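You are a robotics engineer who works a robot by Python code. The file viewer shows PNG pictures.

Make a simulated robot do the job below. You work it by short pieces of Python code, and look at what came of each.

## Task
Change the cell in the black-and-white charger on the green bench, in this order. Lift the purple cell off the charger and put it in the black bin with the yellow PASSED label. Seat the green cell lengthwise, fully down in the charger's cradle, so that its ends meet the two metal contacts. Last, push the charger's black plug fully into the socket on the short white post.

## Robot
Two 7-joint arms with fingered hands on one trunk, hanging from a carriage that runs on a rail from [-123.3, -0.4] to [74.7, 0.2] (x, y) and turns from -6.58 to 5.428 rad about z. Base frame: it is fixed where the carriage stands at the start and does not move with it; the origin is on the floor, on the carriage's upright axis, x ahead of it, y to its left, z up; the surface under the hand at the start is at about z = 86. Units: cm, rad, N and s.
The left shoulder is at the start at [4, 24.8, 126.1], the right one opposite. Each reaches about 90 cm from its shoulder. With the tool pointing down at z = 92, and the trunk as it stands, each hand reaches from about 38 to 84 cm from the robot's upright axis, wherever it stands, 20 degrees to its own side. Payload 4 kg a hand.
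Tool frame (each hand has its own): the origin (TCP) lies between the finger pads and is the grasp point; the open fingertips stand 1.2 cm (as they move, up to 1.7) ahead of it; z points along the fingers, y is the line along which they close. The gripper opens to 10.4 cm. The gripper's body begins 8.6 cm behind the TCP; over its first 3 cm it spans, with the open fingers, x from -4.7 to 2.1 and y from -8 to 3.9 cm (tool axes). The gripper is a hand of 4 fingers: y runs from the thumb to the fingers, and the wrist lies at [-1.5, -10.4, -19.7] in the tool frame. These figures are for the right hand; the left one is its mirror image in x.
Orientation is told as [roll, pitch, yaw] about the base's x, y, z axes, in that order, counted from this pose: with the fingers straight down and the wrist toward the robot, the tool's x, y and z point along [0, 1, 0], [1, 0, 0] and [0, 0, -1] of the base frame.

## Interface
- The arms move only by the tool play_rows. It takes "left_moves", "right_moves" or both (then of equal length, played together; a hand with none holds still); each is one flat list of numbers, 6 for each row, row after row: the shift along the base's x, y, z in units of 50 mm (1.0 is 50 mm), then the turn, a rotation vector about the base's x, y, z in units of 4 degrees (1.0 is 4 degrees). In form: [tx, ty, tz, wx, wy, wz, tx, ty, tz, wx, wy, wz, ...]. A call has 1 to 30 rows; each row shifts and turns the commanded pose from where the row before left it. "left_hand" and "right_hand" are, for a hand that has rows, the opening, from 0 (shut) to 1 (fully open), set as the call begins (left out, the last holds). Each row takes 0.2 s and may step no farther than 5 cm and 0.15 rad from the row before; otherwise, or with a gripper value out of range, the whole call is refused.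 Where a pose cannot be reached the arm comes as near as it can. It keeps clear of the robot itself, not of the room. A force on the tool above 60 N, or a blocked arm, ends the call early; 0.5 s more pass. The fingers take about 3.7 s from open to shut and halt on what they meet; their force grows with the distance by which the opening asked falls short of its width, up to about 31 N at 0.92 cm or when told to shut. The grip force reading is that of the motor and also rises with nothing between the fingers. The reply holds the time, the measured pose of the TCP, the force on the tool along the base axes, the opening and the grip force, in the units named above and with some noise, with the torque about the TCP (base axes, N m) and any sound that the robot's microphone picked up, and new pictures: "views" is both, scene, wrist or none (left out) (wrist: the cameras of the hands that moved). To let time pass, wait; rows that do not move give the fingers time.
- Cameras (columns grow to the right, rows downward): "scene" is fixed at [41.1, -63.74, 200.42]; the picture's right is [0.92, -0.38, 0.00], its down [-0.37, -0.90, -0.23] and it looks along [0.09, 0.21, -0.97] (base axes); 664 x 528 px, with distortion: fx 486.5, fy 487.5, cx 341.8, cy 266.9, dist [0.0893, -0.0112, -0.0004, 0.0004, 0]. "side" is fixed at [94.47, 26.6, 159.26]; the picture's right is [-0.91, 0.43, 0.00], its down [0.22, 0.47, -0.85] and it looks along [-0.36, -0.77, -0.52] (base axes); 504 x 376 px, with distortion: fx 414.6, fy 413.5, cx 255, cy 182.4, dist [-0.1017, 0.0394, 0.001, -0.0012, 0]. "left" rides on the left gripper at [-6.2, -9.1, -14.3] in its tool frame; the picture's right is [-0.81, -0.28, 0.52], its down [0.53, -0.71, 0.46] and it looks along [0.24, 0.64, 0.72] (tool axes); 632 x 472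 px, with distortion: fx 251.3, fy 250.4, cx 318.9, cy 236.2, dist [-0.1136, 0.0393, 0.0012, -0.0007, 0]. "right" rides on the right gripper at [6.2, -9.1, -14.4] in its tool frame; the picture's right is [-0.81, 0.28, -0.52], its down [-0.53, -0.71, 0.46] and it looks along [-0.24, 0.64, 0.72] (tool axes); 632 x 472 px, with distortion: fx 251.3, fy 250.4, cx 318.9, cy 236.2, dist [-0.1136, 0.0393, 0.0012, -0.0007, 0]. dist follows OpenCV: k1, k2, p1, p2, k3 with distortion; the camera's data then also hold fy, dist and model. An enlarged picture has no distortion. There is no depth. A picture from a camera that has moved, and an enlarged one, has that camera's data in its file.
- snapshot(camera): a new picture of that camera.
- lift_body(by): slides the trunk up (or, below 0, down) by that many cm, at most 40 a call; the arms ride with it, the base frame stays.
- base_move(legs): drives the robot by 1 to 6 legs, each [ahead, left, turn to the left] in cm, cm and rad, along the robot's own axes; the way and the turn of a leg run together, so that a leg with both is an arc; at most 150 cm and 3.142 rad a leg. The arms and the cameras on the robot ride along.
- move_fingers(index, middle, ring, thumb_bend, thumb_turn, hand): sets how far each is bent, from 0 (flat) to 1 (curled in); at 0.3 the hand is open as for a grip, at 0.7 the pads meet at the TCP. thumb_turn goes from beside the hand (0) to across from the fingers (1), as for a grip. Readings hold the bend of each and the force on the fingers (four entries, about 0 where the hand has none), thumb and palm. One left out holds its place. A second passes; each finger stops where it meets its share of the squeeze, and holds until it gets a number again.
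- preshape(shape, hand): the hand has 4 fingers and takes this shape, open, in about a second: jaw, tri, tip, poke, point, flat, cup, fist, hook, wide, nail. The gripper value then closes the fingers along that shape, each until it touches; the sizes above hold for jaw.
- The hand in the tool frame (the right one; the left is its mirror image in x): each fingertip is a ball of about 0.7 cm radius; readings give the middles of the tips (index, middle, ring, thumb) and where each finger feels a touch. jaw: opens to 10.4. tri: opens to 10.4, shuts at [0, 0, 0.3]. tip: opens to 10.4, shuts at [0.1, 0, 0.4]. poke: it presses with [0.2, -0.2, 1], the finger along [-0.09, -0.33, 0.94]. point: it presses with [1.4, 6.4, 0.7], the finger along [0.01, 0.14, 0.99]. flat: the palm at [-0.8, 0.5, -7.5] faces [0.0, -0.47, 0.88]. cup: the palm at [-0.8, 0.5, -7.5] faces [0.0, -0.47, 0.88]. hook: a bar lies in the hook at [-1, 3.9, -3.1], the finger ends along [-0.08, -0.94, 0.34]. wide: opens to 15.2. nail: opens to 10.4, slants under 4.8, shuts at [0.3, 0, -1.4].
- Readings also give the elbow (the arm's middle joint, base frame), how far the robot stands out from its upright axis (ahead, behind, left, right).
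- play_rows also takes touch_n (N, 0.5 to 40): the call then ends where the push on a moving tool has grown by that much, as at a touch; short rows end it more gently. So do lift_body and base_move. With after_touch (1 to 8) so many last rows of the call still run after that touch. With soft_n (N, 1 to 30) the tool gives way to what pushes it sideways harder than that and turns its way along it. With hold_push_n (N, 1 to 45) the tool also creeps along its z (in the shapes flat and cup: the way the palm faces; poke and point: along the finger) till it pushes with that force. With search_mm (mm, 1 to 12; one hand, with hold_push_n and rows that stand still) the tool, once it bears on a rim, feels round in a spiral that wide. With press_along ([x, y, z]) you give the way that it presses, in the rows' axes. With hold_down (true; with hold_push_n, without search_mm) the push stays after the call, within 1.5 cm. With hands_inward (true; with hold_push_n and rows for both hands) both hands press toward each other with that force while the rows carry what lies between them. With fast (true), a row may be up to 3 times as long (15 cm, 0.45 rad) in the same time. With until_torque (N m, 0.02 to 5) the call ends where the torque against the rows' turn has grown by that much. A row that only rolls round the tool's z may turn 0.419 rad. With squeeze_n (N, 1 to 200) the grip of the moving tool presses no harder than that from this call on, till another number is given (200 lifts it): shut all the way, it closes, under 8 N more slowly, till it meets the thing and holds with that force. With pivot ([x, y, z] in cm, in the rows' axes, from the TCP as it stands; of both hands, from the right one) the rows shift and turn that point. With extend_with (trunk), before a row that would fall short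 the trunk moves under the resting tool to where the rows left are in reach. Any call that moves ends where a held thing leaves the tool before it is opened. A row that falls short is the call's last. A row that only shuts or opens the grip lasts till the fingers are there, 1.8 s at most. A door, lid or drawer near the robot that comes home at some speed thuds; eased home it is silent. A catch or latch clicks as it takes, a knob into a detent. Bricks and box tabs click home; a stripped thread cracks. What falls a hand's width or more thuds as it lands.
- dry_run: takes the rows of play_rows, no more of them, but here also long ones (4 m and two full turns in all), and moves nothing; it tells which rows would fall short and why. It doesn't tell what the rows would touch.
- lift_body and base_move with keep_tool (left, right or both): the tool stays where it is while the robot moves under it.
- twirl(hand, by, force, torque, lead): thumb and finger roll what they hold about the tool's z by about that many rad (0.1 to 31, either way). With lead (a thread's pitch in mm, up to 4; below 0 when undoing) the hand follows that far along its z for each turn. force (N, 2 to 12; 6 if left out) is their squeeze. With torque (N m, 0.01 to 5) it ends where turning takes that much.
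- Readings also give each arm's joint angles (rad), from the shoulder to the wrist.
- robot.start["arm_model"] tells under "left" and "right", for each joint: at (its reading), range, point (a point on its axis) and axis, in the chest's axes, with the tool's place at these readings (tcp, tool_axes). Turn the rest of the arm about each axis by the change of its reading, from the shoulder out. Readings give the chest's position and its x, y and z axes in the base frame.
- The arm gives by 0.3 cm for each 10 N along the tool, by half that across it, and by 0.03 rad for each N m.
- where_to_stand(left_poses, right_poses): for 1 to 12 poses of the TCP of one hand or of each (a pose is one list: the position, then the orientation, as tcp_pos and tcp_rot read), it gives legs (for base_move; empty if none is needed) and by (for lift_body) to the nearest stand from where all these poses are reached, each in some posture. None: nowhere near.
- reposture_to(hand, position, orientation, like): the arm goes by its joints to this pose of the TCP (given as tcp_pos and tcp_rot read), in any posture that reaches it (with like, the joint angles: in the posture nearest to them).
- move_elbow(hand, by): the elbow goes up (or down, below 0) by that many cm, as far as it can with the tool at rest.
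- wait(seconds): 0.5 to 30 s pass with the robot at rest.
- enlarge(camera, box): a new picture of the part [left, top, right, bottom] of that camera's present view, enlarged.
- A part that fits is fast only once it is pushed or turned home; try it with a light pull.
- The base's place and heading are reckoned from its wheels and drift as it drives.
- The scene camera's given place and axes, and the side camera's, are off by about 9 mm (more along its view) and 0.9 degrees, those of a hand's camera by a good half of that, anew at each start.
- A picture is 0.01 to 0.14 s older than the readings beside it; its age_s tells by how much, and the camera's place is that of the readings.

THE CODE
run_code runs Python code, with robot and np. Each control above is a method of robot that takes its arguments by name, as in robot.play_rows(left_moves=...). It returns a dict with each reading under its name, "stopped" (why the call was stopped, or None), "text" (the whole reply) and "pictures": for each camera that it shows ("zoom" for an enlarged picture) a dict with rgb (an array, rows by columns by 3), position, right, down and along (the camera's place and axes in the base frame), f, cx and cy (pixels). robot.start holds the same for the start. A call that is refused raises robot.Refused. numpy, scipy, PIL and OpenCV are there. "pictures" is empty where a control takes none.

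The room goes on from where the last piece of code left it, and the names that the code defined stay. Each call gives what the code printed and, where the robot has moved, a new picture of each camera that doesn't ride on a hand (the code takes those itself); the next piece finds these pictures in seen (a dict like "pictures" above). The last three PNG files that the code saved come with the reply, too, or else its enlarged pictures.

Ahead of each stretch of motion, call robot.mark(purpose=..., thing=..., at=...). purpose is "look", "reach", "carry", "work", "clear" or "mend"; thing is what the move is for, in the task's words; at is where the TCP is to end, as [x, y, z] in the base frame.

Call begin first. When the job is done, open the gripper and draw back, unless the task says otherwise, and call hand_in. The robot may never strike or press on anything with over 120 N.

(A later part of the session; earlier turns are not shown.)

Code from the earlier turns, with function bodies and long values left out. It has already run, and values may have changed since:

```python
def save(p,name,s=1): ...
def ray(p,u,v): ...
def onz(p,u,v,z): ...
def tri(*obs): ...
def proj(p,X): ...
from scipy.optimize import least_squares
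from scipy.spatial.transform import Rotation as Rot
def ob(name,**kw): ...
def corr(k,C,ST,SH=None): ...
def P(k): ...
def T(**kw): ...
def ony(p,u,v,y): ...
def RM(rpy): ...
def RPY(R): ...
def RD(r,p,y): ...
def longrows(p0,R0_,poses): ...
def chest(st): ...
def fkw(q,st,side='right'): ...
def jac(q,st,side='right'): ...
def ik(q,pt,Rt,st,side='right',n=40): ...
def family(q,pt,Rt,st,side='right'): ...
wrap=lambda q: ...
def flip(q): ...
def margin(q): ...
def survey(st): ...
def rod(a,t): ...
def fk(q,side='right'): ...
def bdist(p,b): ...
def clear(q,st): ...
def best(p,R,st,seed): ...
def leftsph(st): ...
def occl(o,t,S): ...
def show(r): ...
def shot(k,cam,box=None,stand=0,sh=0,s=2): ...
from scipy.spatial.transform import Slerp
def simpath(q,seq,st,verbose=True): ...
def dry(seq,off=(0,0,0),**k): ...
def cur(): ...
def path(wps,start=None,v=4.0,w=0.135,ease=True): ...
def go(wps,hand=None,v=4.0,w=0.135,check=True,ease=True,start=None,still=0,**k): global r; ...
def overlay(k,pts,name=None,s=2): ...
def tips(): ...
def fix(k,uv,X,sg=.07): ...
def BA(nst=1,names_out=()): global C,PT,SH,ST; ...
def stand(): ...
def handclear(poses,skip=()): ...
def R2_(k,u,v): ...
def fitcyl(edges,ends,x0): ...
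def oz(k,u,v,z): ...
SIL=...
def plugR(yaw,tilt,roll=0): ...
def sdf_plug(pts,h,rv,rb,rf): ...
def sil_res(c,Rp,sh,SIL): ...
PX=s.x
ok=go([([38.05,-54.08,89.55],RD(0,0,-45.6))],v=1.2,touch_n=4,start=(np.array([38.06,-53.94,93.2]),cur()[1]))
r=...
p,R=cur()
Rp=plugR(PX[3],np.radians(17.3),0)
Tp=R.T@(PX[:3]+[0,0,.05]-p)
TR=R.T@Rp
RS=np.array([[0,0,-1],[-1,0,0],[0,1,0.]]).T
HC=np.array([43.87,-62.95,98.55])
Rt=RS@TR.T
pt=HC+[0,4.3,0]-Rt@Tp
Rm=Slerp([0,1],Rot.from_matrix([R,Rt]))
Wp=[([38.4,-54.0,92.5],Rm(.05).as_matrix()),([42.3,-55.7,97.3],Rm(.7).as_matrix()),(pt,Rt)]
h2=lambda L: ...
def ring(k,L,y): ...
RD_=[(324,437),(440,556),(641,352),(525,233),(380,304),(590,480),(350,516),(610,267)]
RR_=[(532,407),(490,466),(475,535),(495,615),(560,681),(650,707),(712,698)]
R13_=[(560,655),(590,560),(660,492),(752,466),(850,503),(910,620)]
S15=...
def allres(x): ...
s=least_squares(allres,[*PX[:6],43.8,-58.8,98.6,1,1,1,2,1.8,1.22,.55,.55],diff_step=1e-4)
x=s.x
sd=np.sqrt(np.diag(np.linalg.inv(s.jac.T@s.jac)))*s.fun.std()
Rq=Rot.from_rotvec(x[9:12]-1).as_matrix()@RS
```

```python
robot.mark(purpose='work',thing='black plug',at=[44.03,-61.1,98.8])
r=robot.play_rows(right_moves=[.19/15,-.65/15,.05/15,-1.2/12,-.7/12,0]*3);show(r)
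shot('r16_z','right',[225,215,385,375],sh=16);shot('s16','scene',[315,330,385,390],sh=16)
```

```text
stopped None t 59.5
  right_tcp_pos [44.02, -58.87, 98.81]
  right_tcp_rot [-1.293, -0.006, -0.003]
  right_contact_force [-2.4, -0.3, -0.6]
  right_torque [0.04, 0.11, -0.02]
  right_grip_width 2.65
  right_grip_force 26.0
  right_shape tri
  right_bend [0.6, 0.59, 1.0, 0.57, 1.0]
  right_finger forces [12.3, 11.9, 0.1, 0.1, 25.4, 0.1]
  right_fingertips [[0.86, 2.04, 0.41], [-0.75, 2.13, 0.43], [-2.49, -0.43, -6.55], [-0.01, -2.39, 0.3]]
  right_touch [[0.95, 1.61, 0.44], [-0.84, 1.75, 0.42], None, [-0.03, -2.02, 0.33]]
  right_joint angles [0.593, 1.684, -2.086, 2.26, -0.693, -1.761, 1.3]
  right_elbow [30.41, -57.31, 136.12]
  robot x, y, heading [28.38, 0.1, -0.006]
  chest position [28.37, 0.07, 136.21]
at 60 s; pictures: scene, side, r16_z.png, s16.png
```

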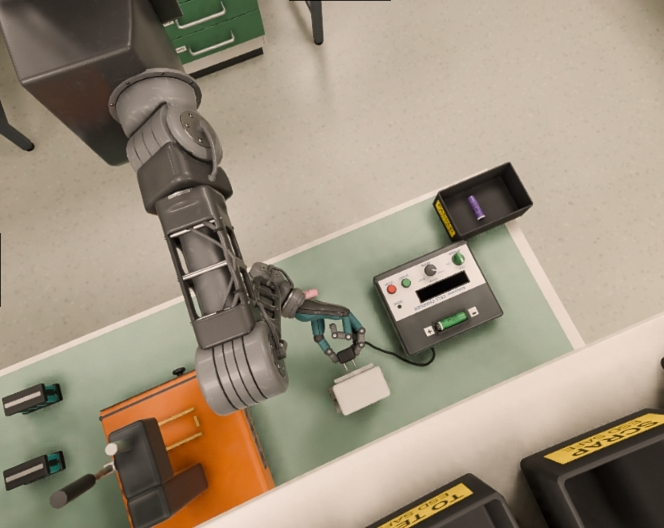

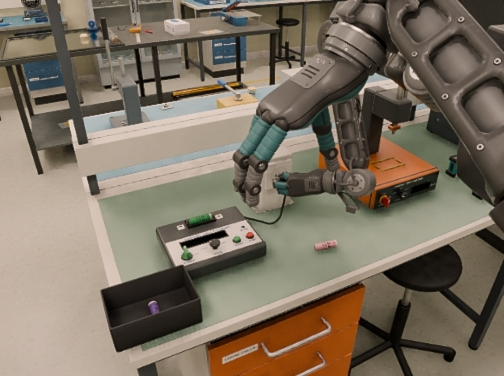

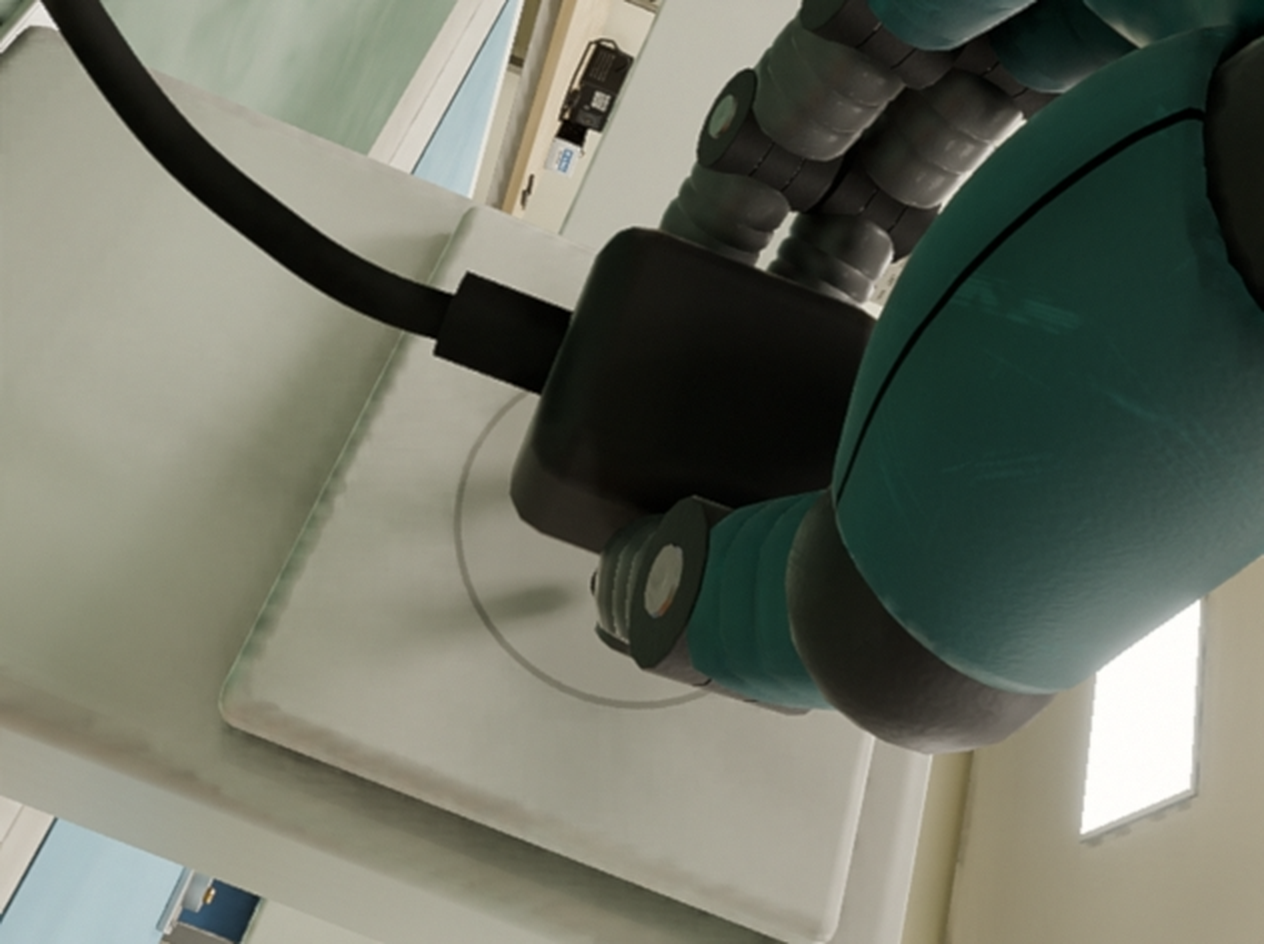

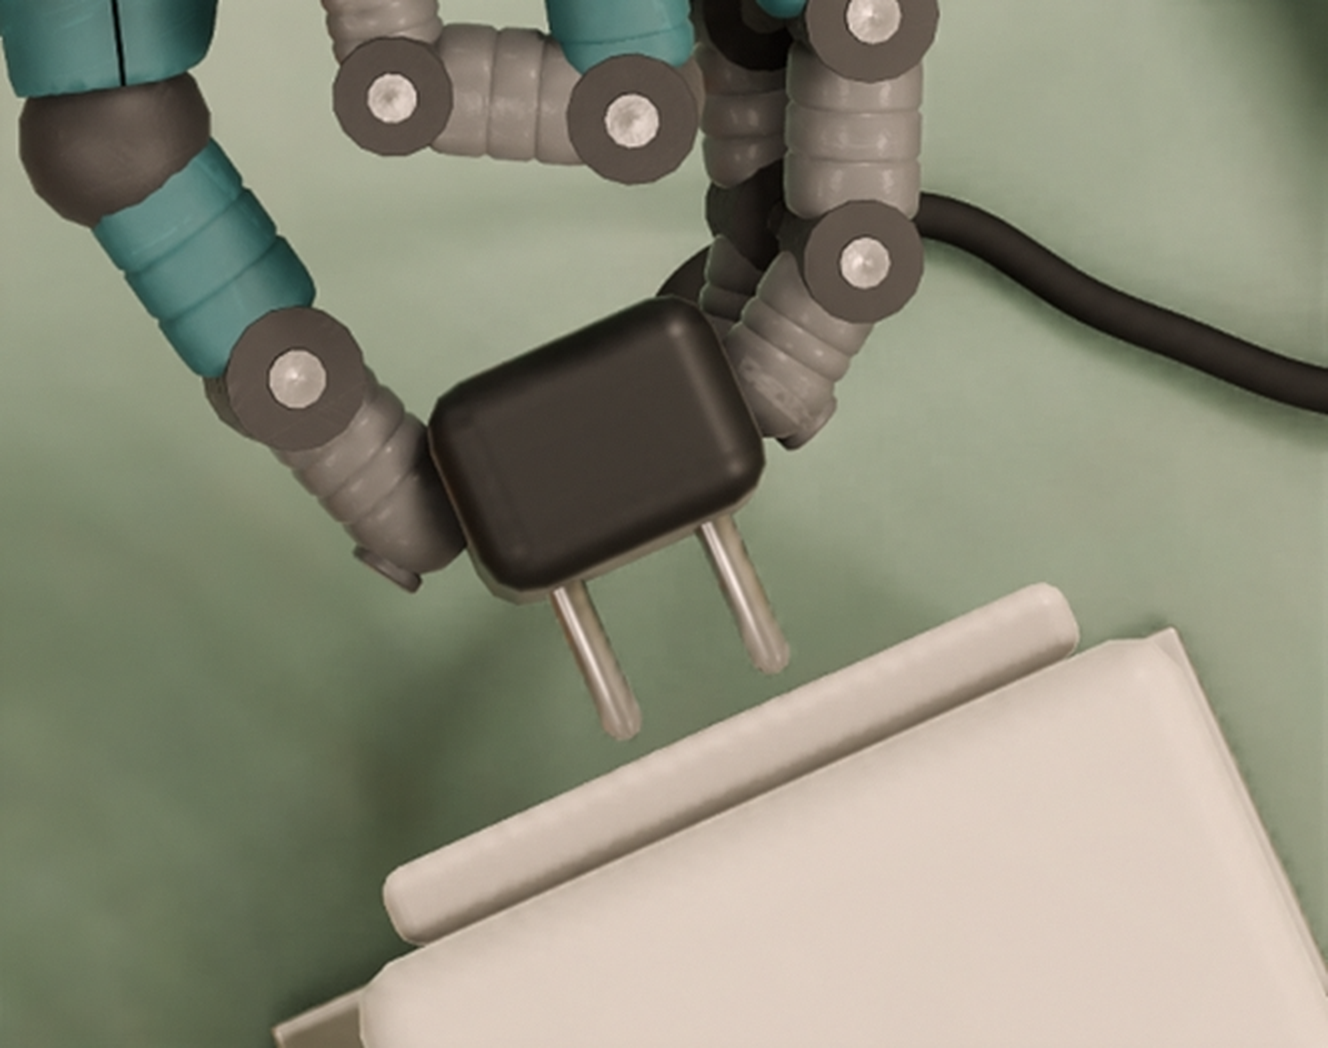

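```python
print(oz('s16',621,722,98.55),oz('s16',769,655,98.55))
r=robot.play_rows(right_moves=[-.008,-.04,-.004,0,0,0]+[0,-.04,0,0,0,0]*13,touch_n=22);show(r)
print([l for l in r['text'].split('\n') if not l.startswith(('left','right'))])
shot('r17_z','right',[225,215,385,375],sh=17);shot('s17','scene',[315,330,385,390],sh=17)
```

```text
[ 42.955 -62.367  98.55 ] [ 44.861 -62.353  98.55 ]
stopped None t 62.6
  right_tcp_pos [44.07, -60.79, 98.81]
  right_tcp_rot [-1.285, -0.007, -0.004]
  right_contact_force [-2.6, 15.1, 3.4]
  right_torque [0.04, 0.13, -0.07]
  right_grip_width 2.63
  right_grip_force 26.0
  right_shape tri
  right_bend [0.6, 0.6, 1.0, 0.56, 1.0]
  right_finger forces [11.9, 13.3, 0.1, 0.0, 27.6, 0.1]
  right_fingertips [[0.86, 2.04, 0.41], [-0.78, 2.01, 0.37], [-2.49, -0.43, -6.55], [0.12, -2.41, 0.34]]
  right_touch [[0.85, 1.61, 0.42], [-0.73, 1.58, 0.37], None, [0.1, -2.02, 0.26]]
  right_joint angles [0.59, 1.726, -2.07, 2.231, -0.696, -1.689, 1.33]
  right_elbow [29.38, -57.23, 137.22]
  robot x, y, heading [28.38, 0.1, -0.006]
  chest position [28.25, 0.29, 136.08]
['clock: 62.6', 'trunk travel left (down, up): [-48.5, 27.8]', 'robot x, y, heading: [28.38, 0.1, -0.006]', 'stands out: [52.8, 9.4, 32.2, 64.2]', 'chest position: [28.25, 0.29, 136.08]', 'chest axes: [[1.0, -0.0059, -0.0004], [0.0059, 1.0, 0.0019], [0.0003, -0.0019, 1.0]]']
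at 63 s; pictures: scene, side, r17_z.png, s17.png
```

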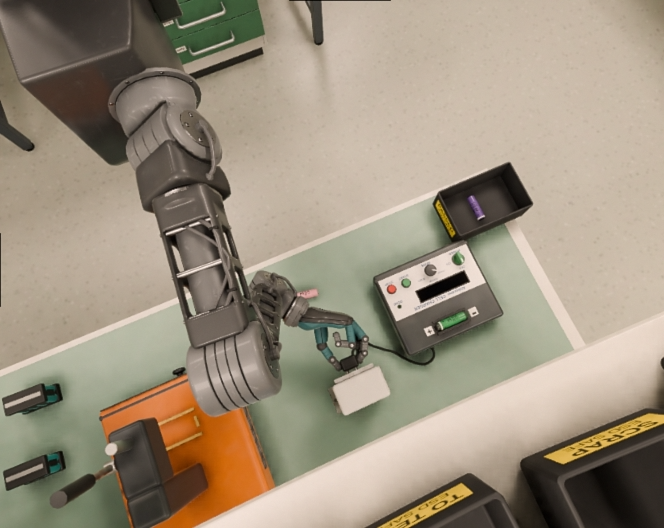

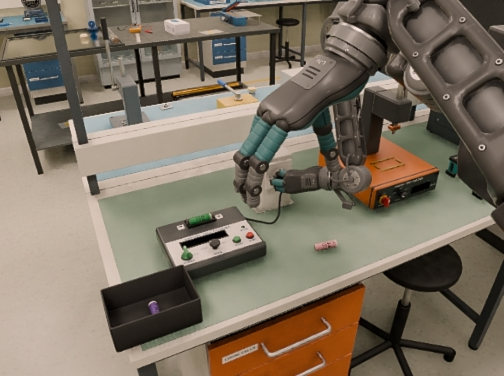

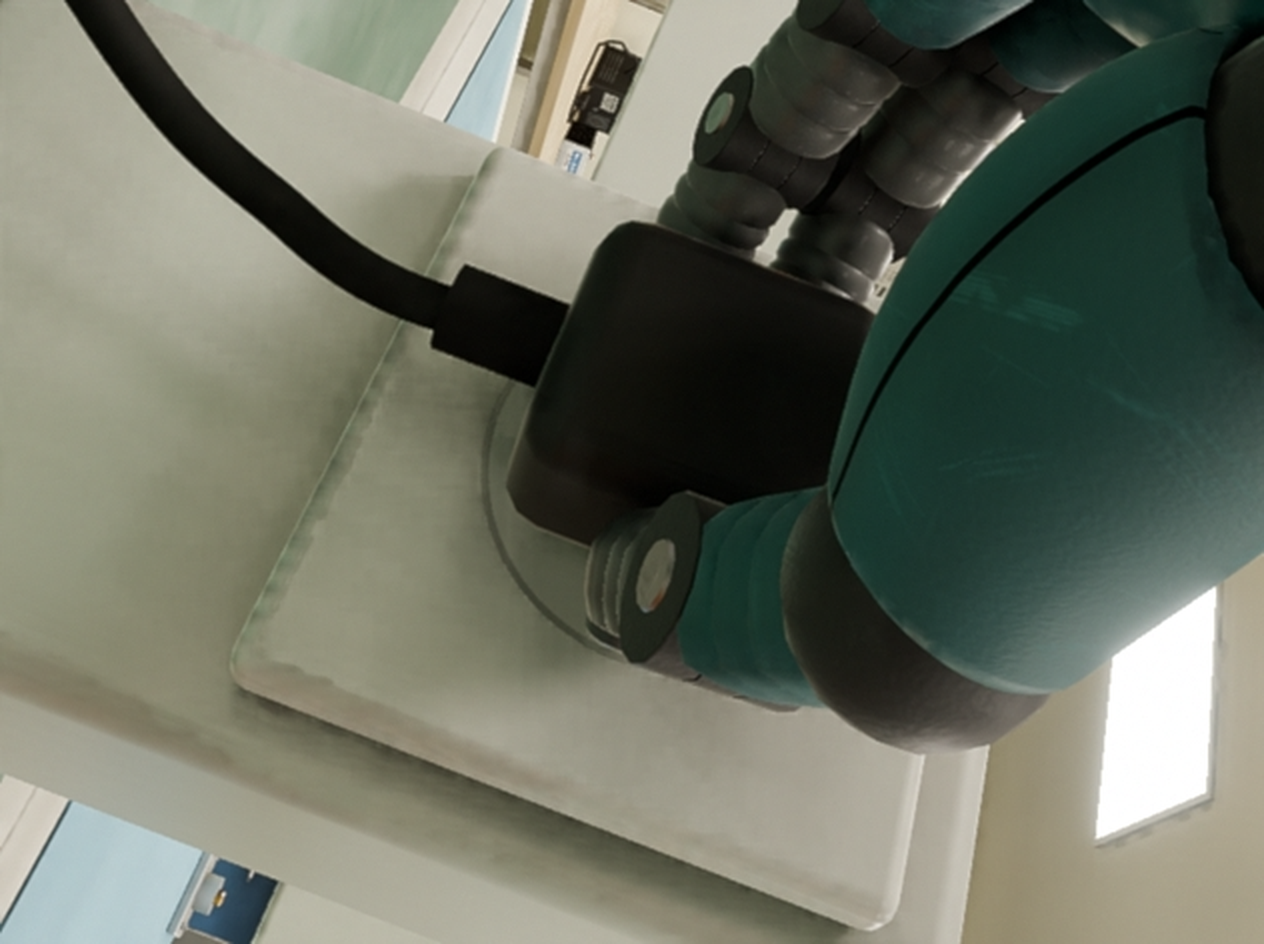

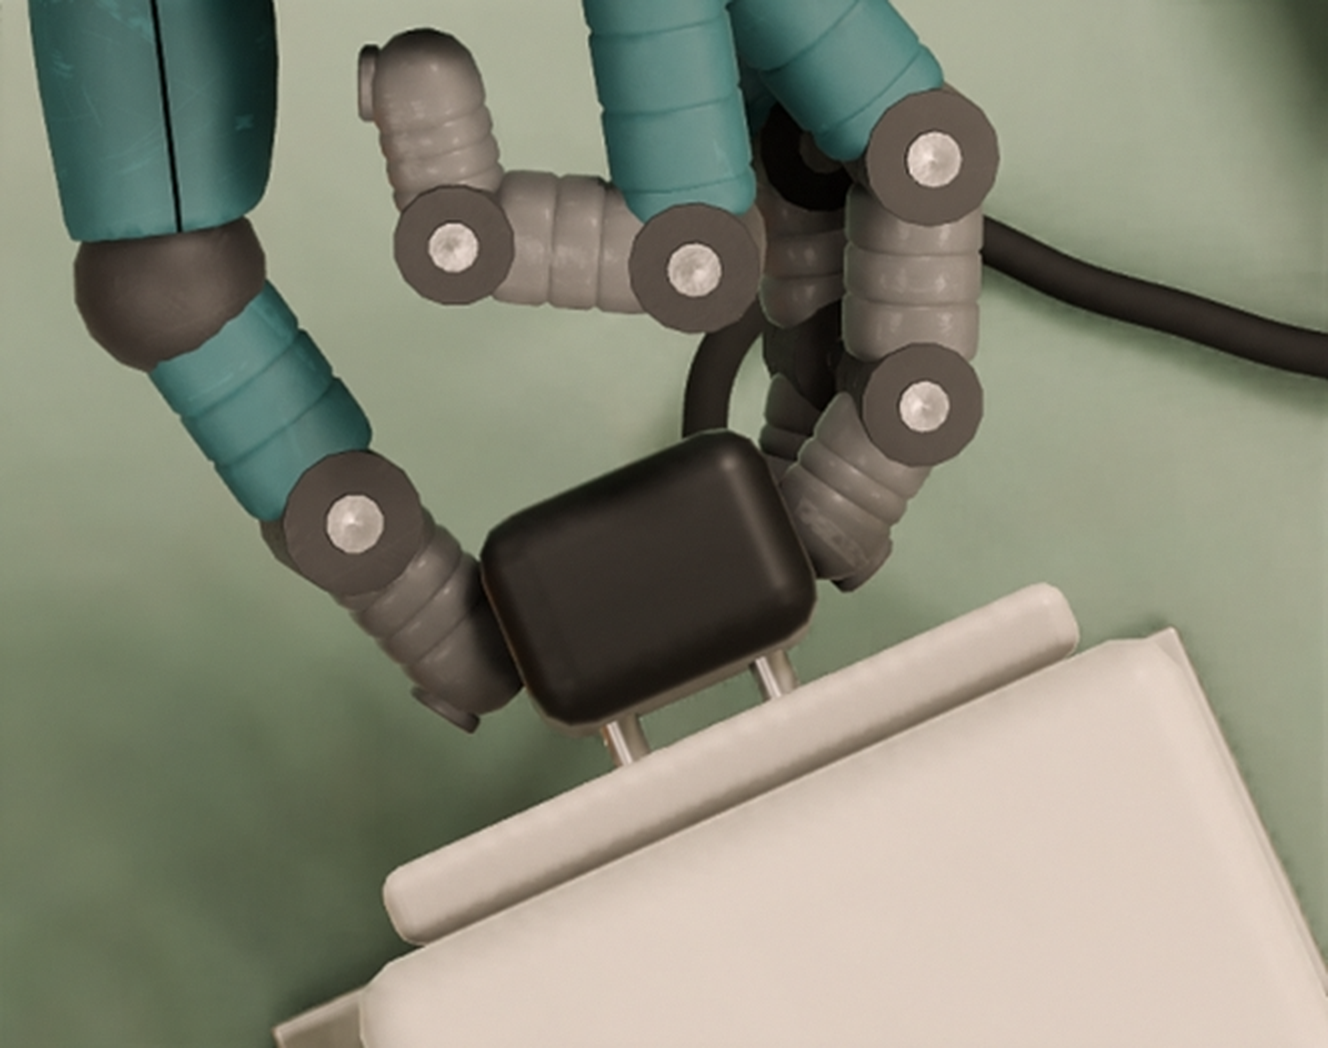

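```python
robot.mark(purpose='work',thing='black plug',at=[44.03,-61.35,98.8])
r=robot.play_rows(right_moves=[0,-.035,0.002,0,0,0]*7,touch_n=20);show(r)
print([l for l in r['text'].split('\n') if not l.startswith(('left','right'))])
shot('r18_z','right',[225,215,385,375],sh=18);shot('s18','scene',[315,330,385,390],sh=18)
```

```text
stopped None t 64.2
  right_tcp_pos [44.07, -61.41, 98.64]
  right_tcp_rot [-1.277, -0.01, 0.002]
  right_contact_force [-4.0, 25.5, 8.4]
  right_torque [0.02, 0.09, -0.15]
  right_grip_width 2.79
  right_grip_force 25.7
  right_shape tri
  right_bend [0.61, 0.61, 1.0, 0.56, 1.0]
  right_finger forces [12.7, 13.1, 0.1, 0.0, 29.2, 0.0]
  right_fingertips [[0.86, 2.04, 0.41], [-0.91, 1.96, 0.25], [-2.49, -0.43, -6.55], [0.01, -2.58, 0.2]]
  right_touch [[0.94, 1.6, 0.42], [-0.88, 1.56, 0.26], None, [0.0, -1.99, 0.18]]
  right_joint angles [0.586, 1.742, -2.063, 2.218, -0.702, -1.66, 1.347]
  right_elbow [29.29, -57.34, 138.04]
  robot x, y, heading [28.38, 0.1, -0.006]
  chest position [28.31, 0.42, 136.29]
  heard snap
['clock: 64.2', 'trunk travel left (down, up): [-48.5, 27.8]', 'robot x, y, heading: [28.38, 0.1, -0.006]', 'stands out: [52.8, 9.4, 32.3, 64.0]', 'chest position: [28.31, 0.42, 136.29]', 'chest axes: [[1.0, -0.0058, -0.0003], [0.0058, 1.0, 0.003], [0.0003, -0.003, 1.0]]', 'heard: snap']
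at 64 s; pictures: scene, side, r18_z.png, s18.png
```

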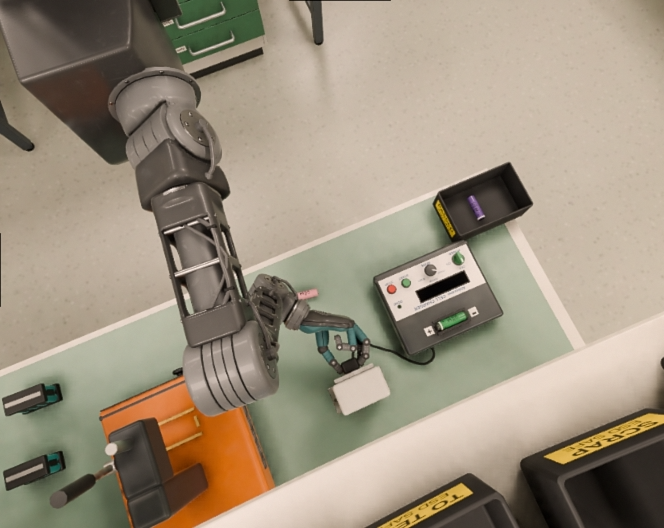

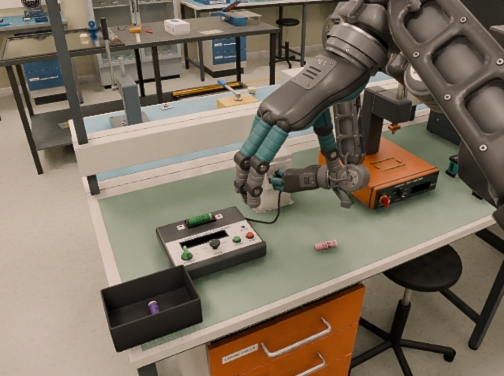

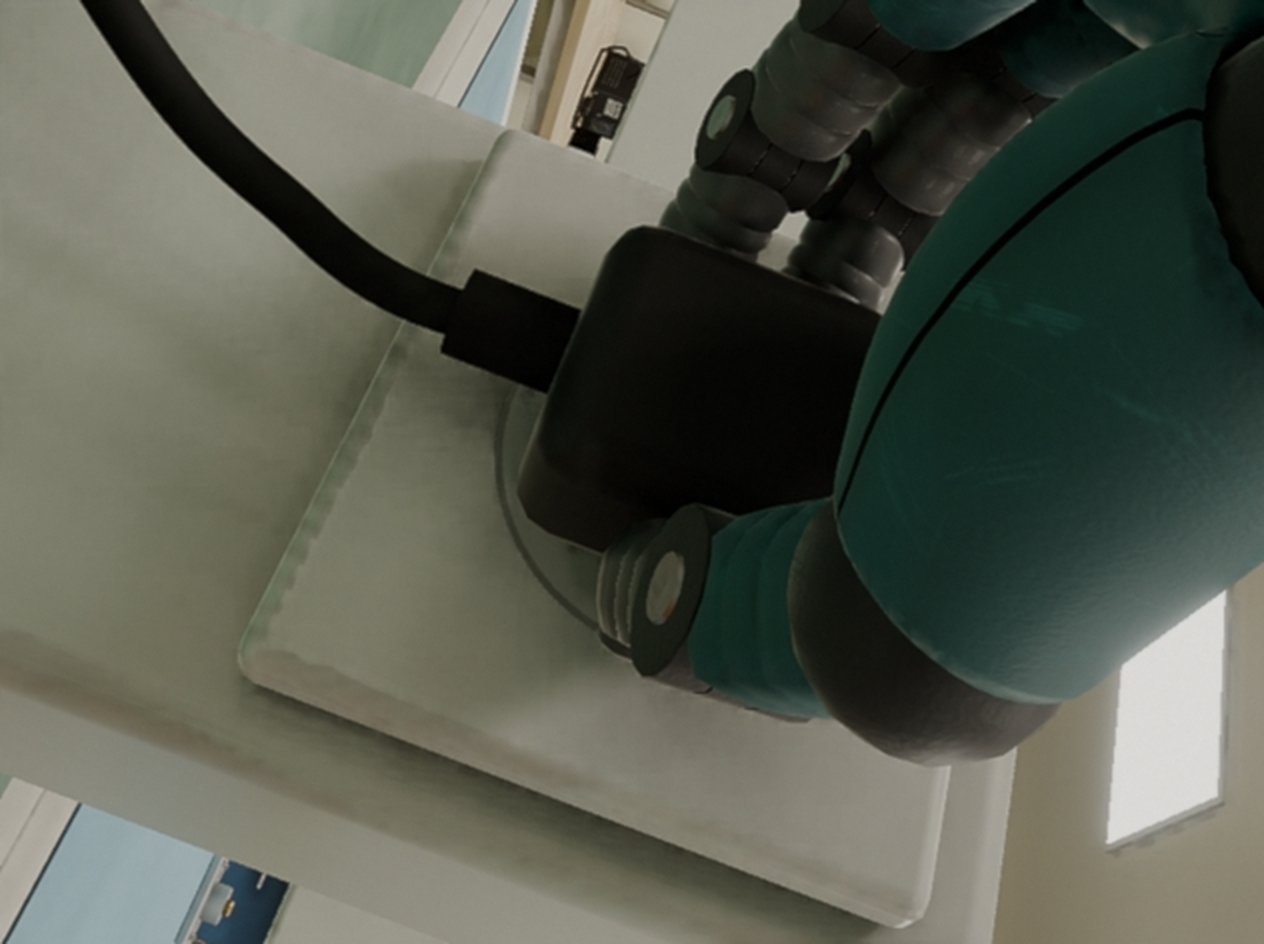

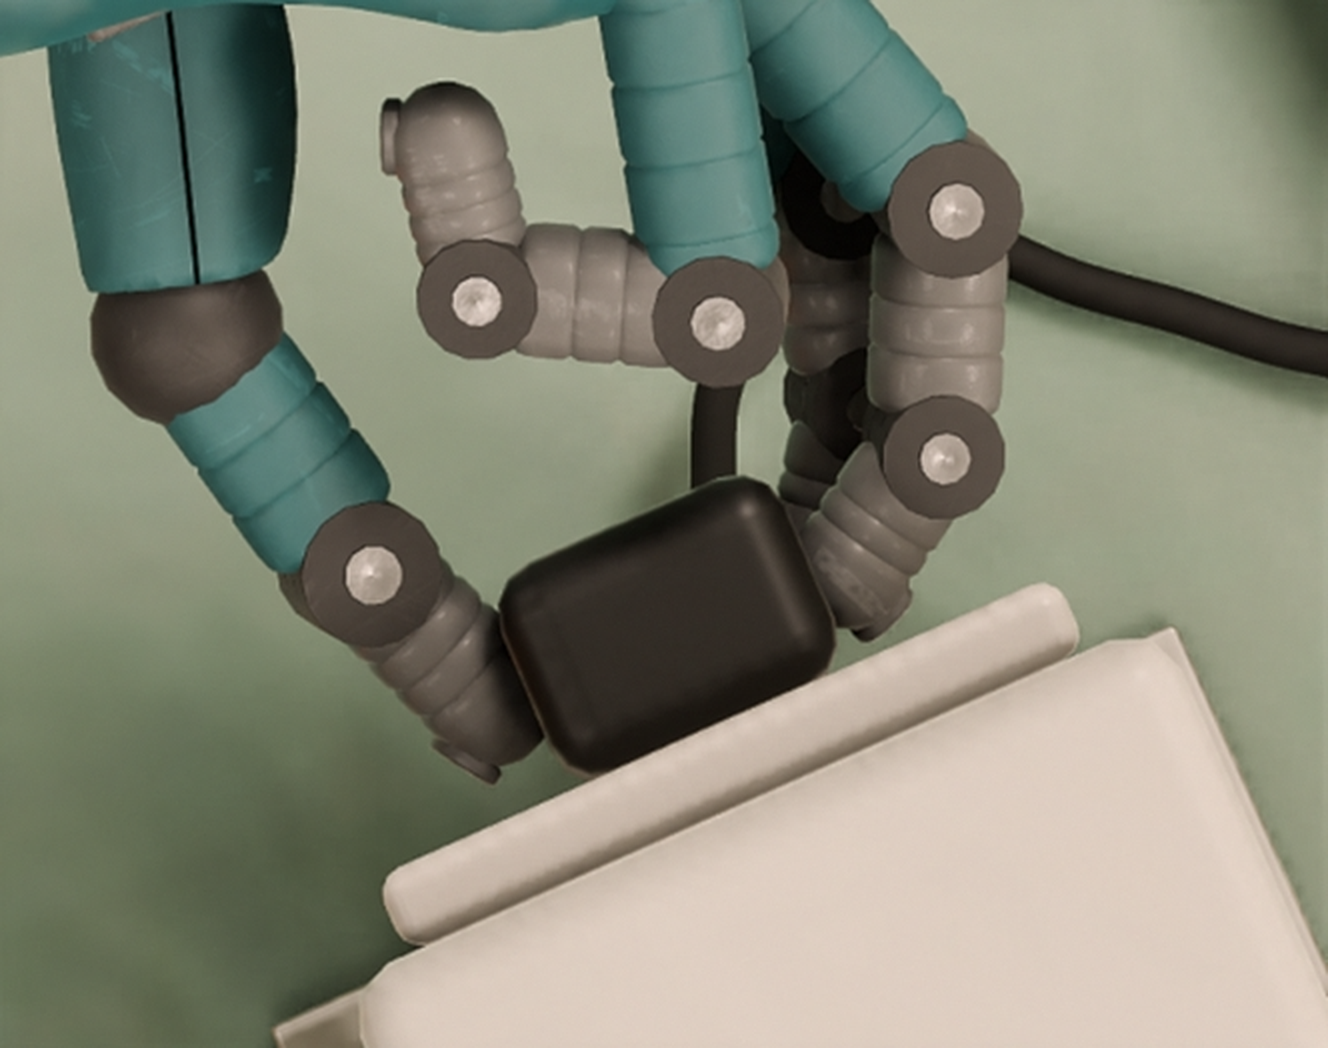

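```python
robot.mark(purpose='work',thing='black plug',at=[44.03,-61.25,98.7])
r=robot.play_rows(right_moves=[0,.065,0,0,0,0]*5+[0]*12);show(r)
shot('s19','scene',[315,330,385,390],sh=19)
```

```text
stopped None t 65.7
  right_tcp_pos [44.05, -61.3, 98.63]
  right_tcp_rot [-1.287, -0.006, 0.001]
  right_contact_force [1.1, 3.5, -2.8]
  right_mean force [0.97, 2.6, -2.33]
  right_torque [0.09, 0.09, 0.04]
  right_grip_width 2.76
  right_grip_force 26.4
  right_shape tri
  right_bend [0.6, 0.6, 1.0, 0.55, 1.0]
  right_finger forces [12.5, 12.1, 0.0, 0.0, 23.6, 0.1]
  right_fingertips [[0.86, 2.04, 0.41], [-0.88, 2.01, 0.43], [-2.49, -0.43, -6.55], [0.01, -2.58, 0.2]]
  right_touch [[0.92, 1.57, 0.41], [-0.87, 1.59, 0.42], None, [-0.02, -1.97, 0.15]]
  right_joint angles [0.581, 1.728, -2.065, 2.222, -0.7, -1.684, 1.34]
  right_elbow [29.47, -57.14, 137.58]
  robot x, y, heading [28.38, 0.1, -0.006]
  chest position [28.36, 0.09, 136.17]
at 66 s; pictures: scene, side, s19.png
```

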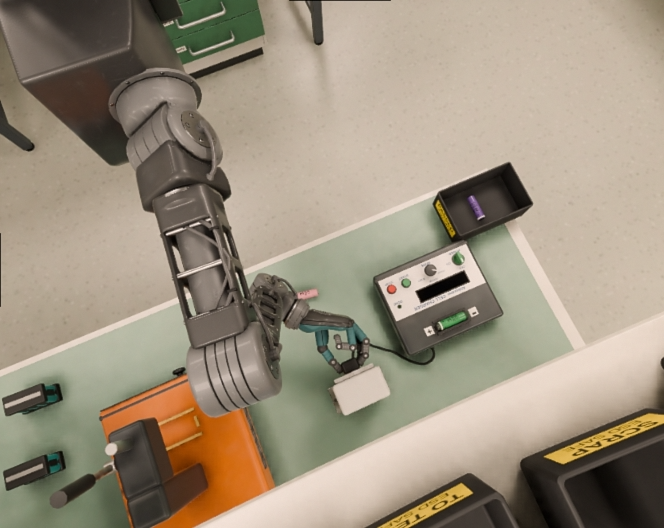

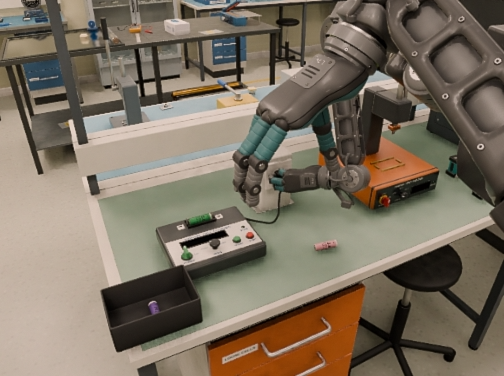

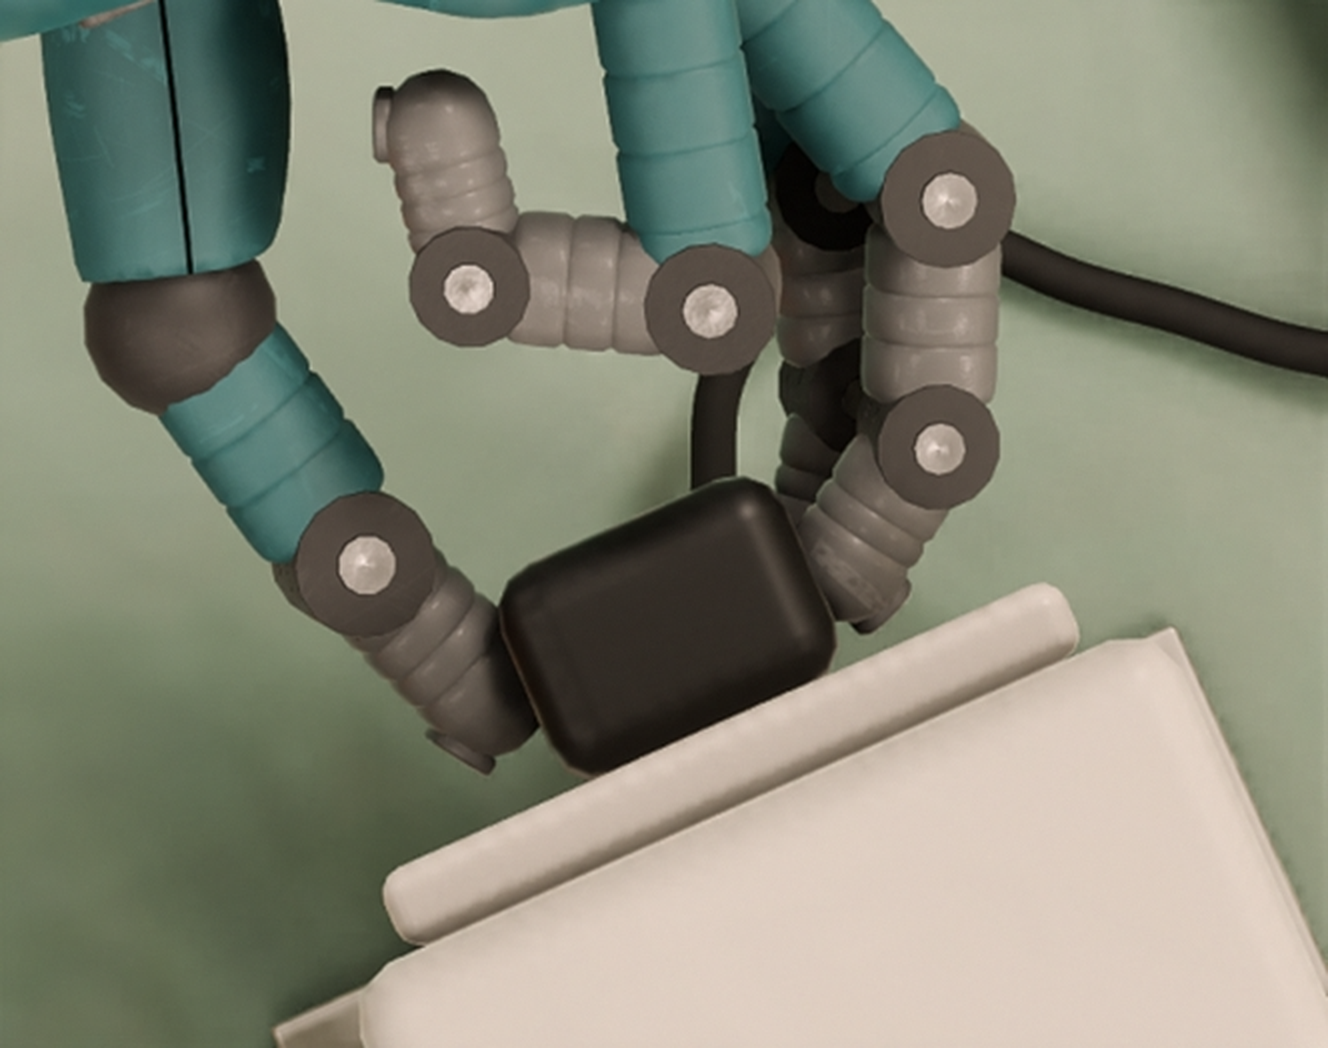

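```python
r=robot.play_rows(right_moves=[0,.045,-.008,0,0,0]*2+[0]*12);show(r)
shot('s20','scene',[315,330,385,390],sh=20)
```

```text
stopped None t 66.6
  right_tcp_pos [44.04, -61.25, 98.63]
  right_tcp_rot [-1.293, -0.008, -0.001]
  right_contact_force [1.0, -2.8, -2.1]
  right_mean force [1.09, -2.77, -2.44]
  right_torque [0.08, 0.02, 0.05]
  right_grip_width 2.71
  right_grip_force 26.0
  right_shape tri
  right_bend [0.6, 0.6, 1.0, 0.55, 1.0]
  right_finger forces [12.3, 11.7, 0.1, 0.0, 23.1, 0.0]
  right_fingertips [[0.86, 2.04, 0.41], [-0.93, 2.01, 0.35], [-2.49, -0.43, -6.55], [-0.03, -2.36, 0.25]]
  right_touch [[0.87, 1.58, 0.43], [-0.93, 1.66, 0.41], None, [-0.05, -1.94, 0.18]]
  right_joint angles [0.579, 1.719, -2.065, 2.22, -0.698, -1.696, 1.337]
  right_elbow [29.63, -57.47, 137.11]
  robot x, y, heading [28.38, 0.1, -0.006]
  chest position [28.37, -0.01, 136.39]
at 67 s; pictures: scene, side, s20.png
```

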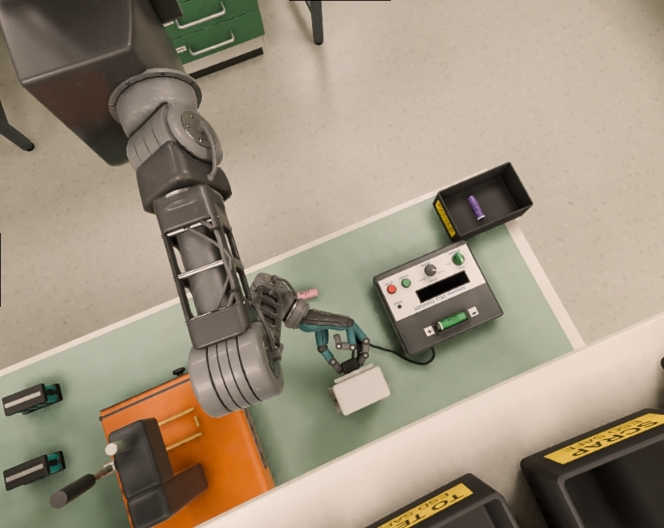

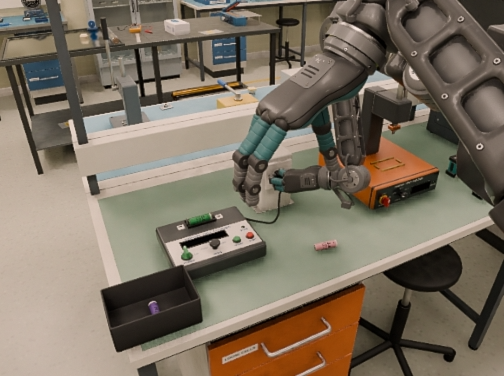

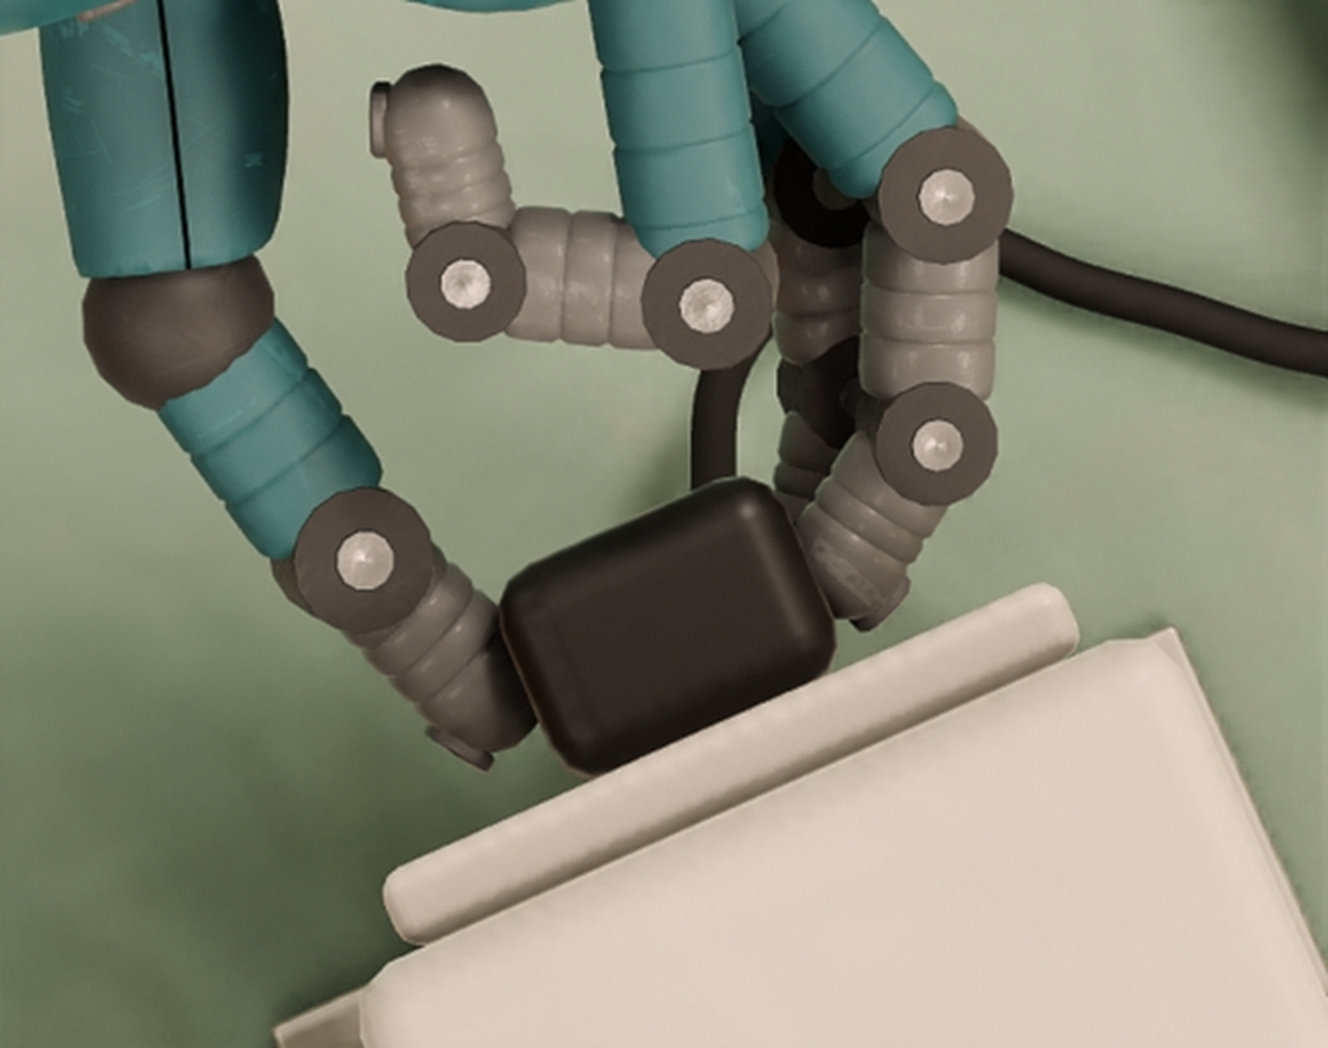

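```python
cands=[[([44.4,-56.5,99.5],RD(-71,0,0)),([49,-49,102],RD(-56,0,6))],[([44.4,-56.5,99.2],RD(-71,0,0)),([48,-51,100.5],RD(-60,0,5))],[([44.2,-54,99],RD(-68,0,0))]]
for Wb in cands:
    if 'every row' in dry(Wb)['text']: break
handclear(path(Wb))
robot.mark(purpose='clear',thing='black plug',at=[float(v) for v in Wb[-1][0]])
r=robot.play_rows(right_moves=[0]*6,right_hand=0.52)
go(Wb,hand=1.0,v=2.2)
shot('s21','scene',[315,330,385,390],sh=21,s=1);shot('d21','side',[90,135,350,360],sh=21);shot('s21b','scene',[360,150,545,370],sh=21)
```

```text
right hand would fall short: row 2 (row 2: joint 4 at its end (1 is at the shoulder); short by 3.3 cm and 0.105 rad; the last pose is in reach with the trunk moved by 5.0 cm; with extend_with the robot looks for a place from which
every row is in reach
{'post': (1.8, (-0.9, 2.9, 0.3)), 'charger': (7.1, (0, 4.5, -3)), 'table': (8.4, (6.6, -10.2, -15.6))}
stopped None t 69.8
  right_tcp_pos [48.0, -51.07, 100.71]
  right_tcp_rot [-1.049, 0.002, 0.088]
  right_contact_force [-0.3, 0.3, 0.1]
  right_torque [-0.04, -0.04, -0.01]
  right_grip_width 10.15
  right_grip_force 0.1
  right_shape tri
  right_bend [0.31, 0.3, 0.95, 0.3, 0.97]
  right_finger forces [0.0, 0.0, 0.0, 0.0, 0.0, 0.0]
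  right_fingertips [[0.88, 5.76, 0.23], [-0.96, 5.88, 0.38], [-2.51, -0.67, -5.55], [0.0, -6.04, 0.2]]
  right_joint angles [0.665, 1.787, -2.037, 2.506, -0.677, -1.571, 1.213]
  right_elbow [28.22, -57.23, 139.01]
  robot x, y, heading [28.38, 0.1, -0.006]
  chest position [28.36, 0.02, 136.4]
at 70 s; pictures: scene, side, s21.png, d21.png, s21b.png
```

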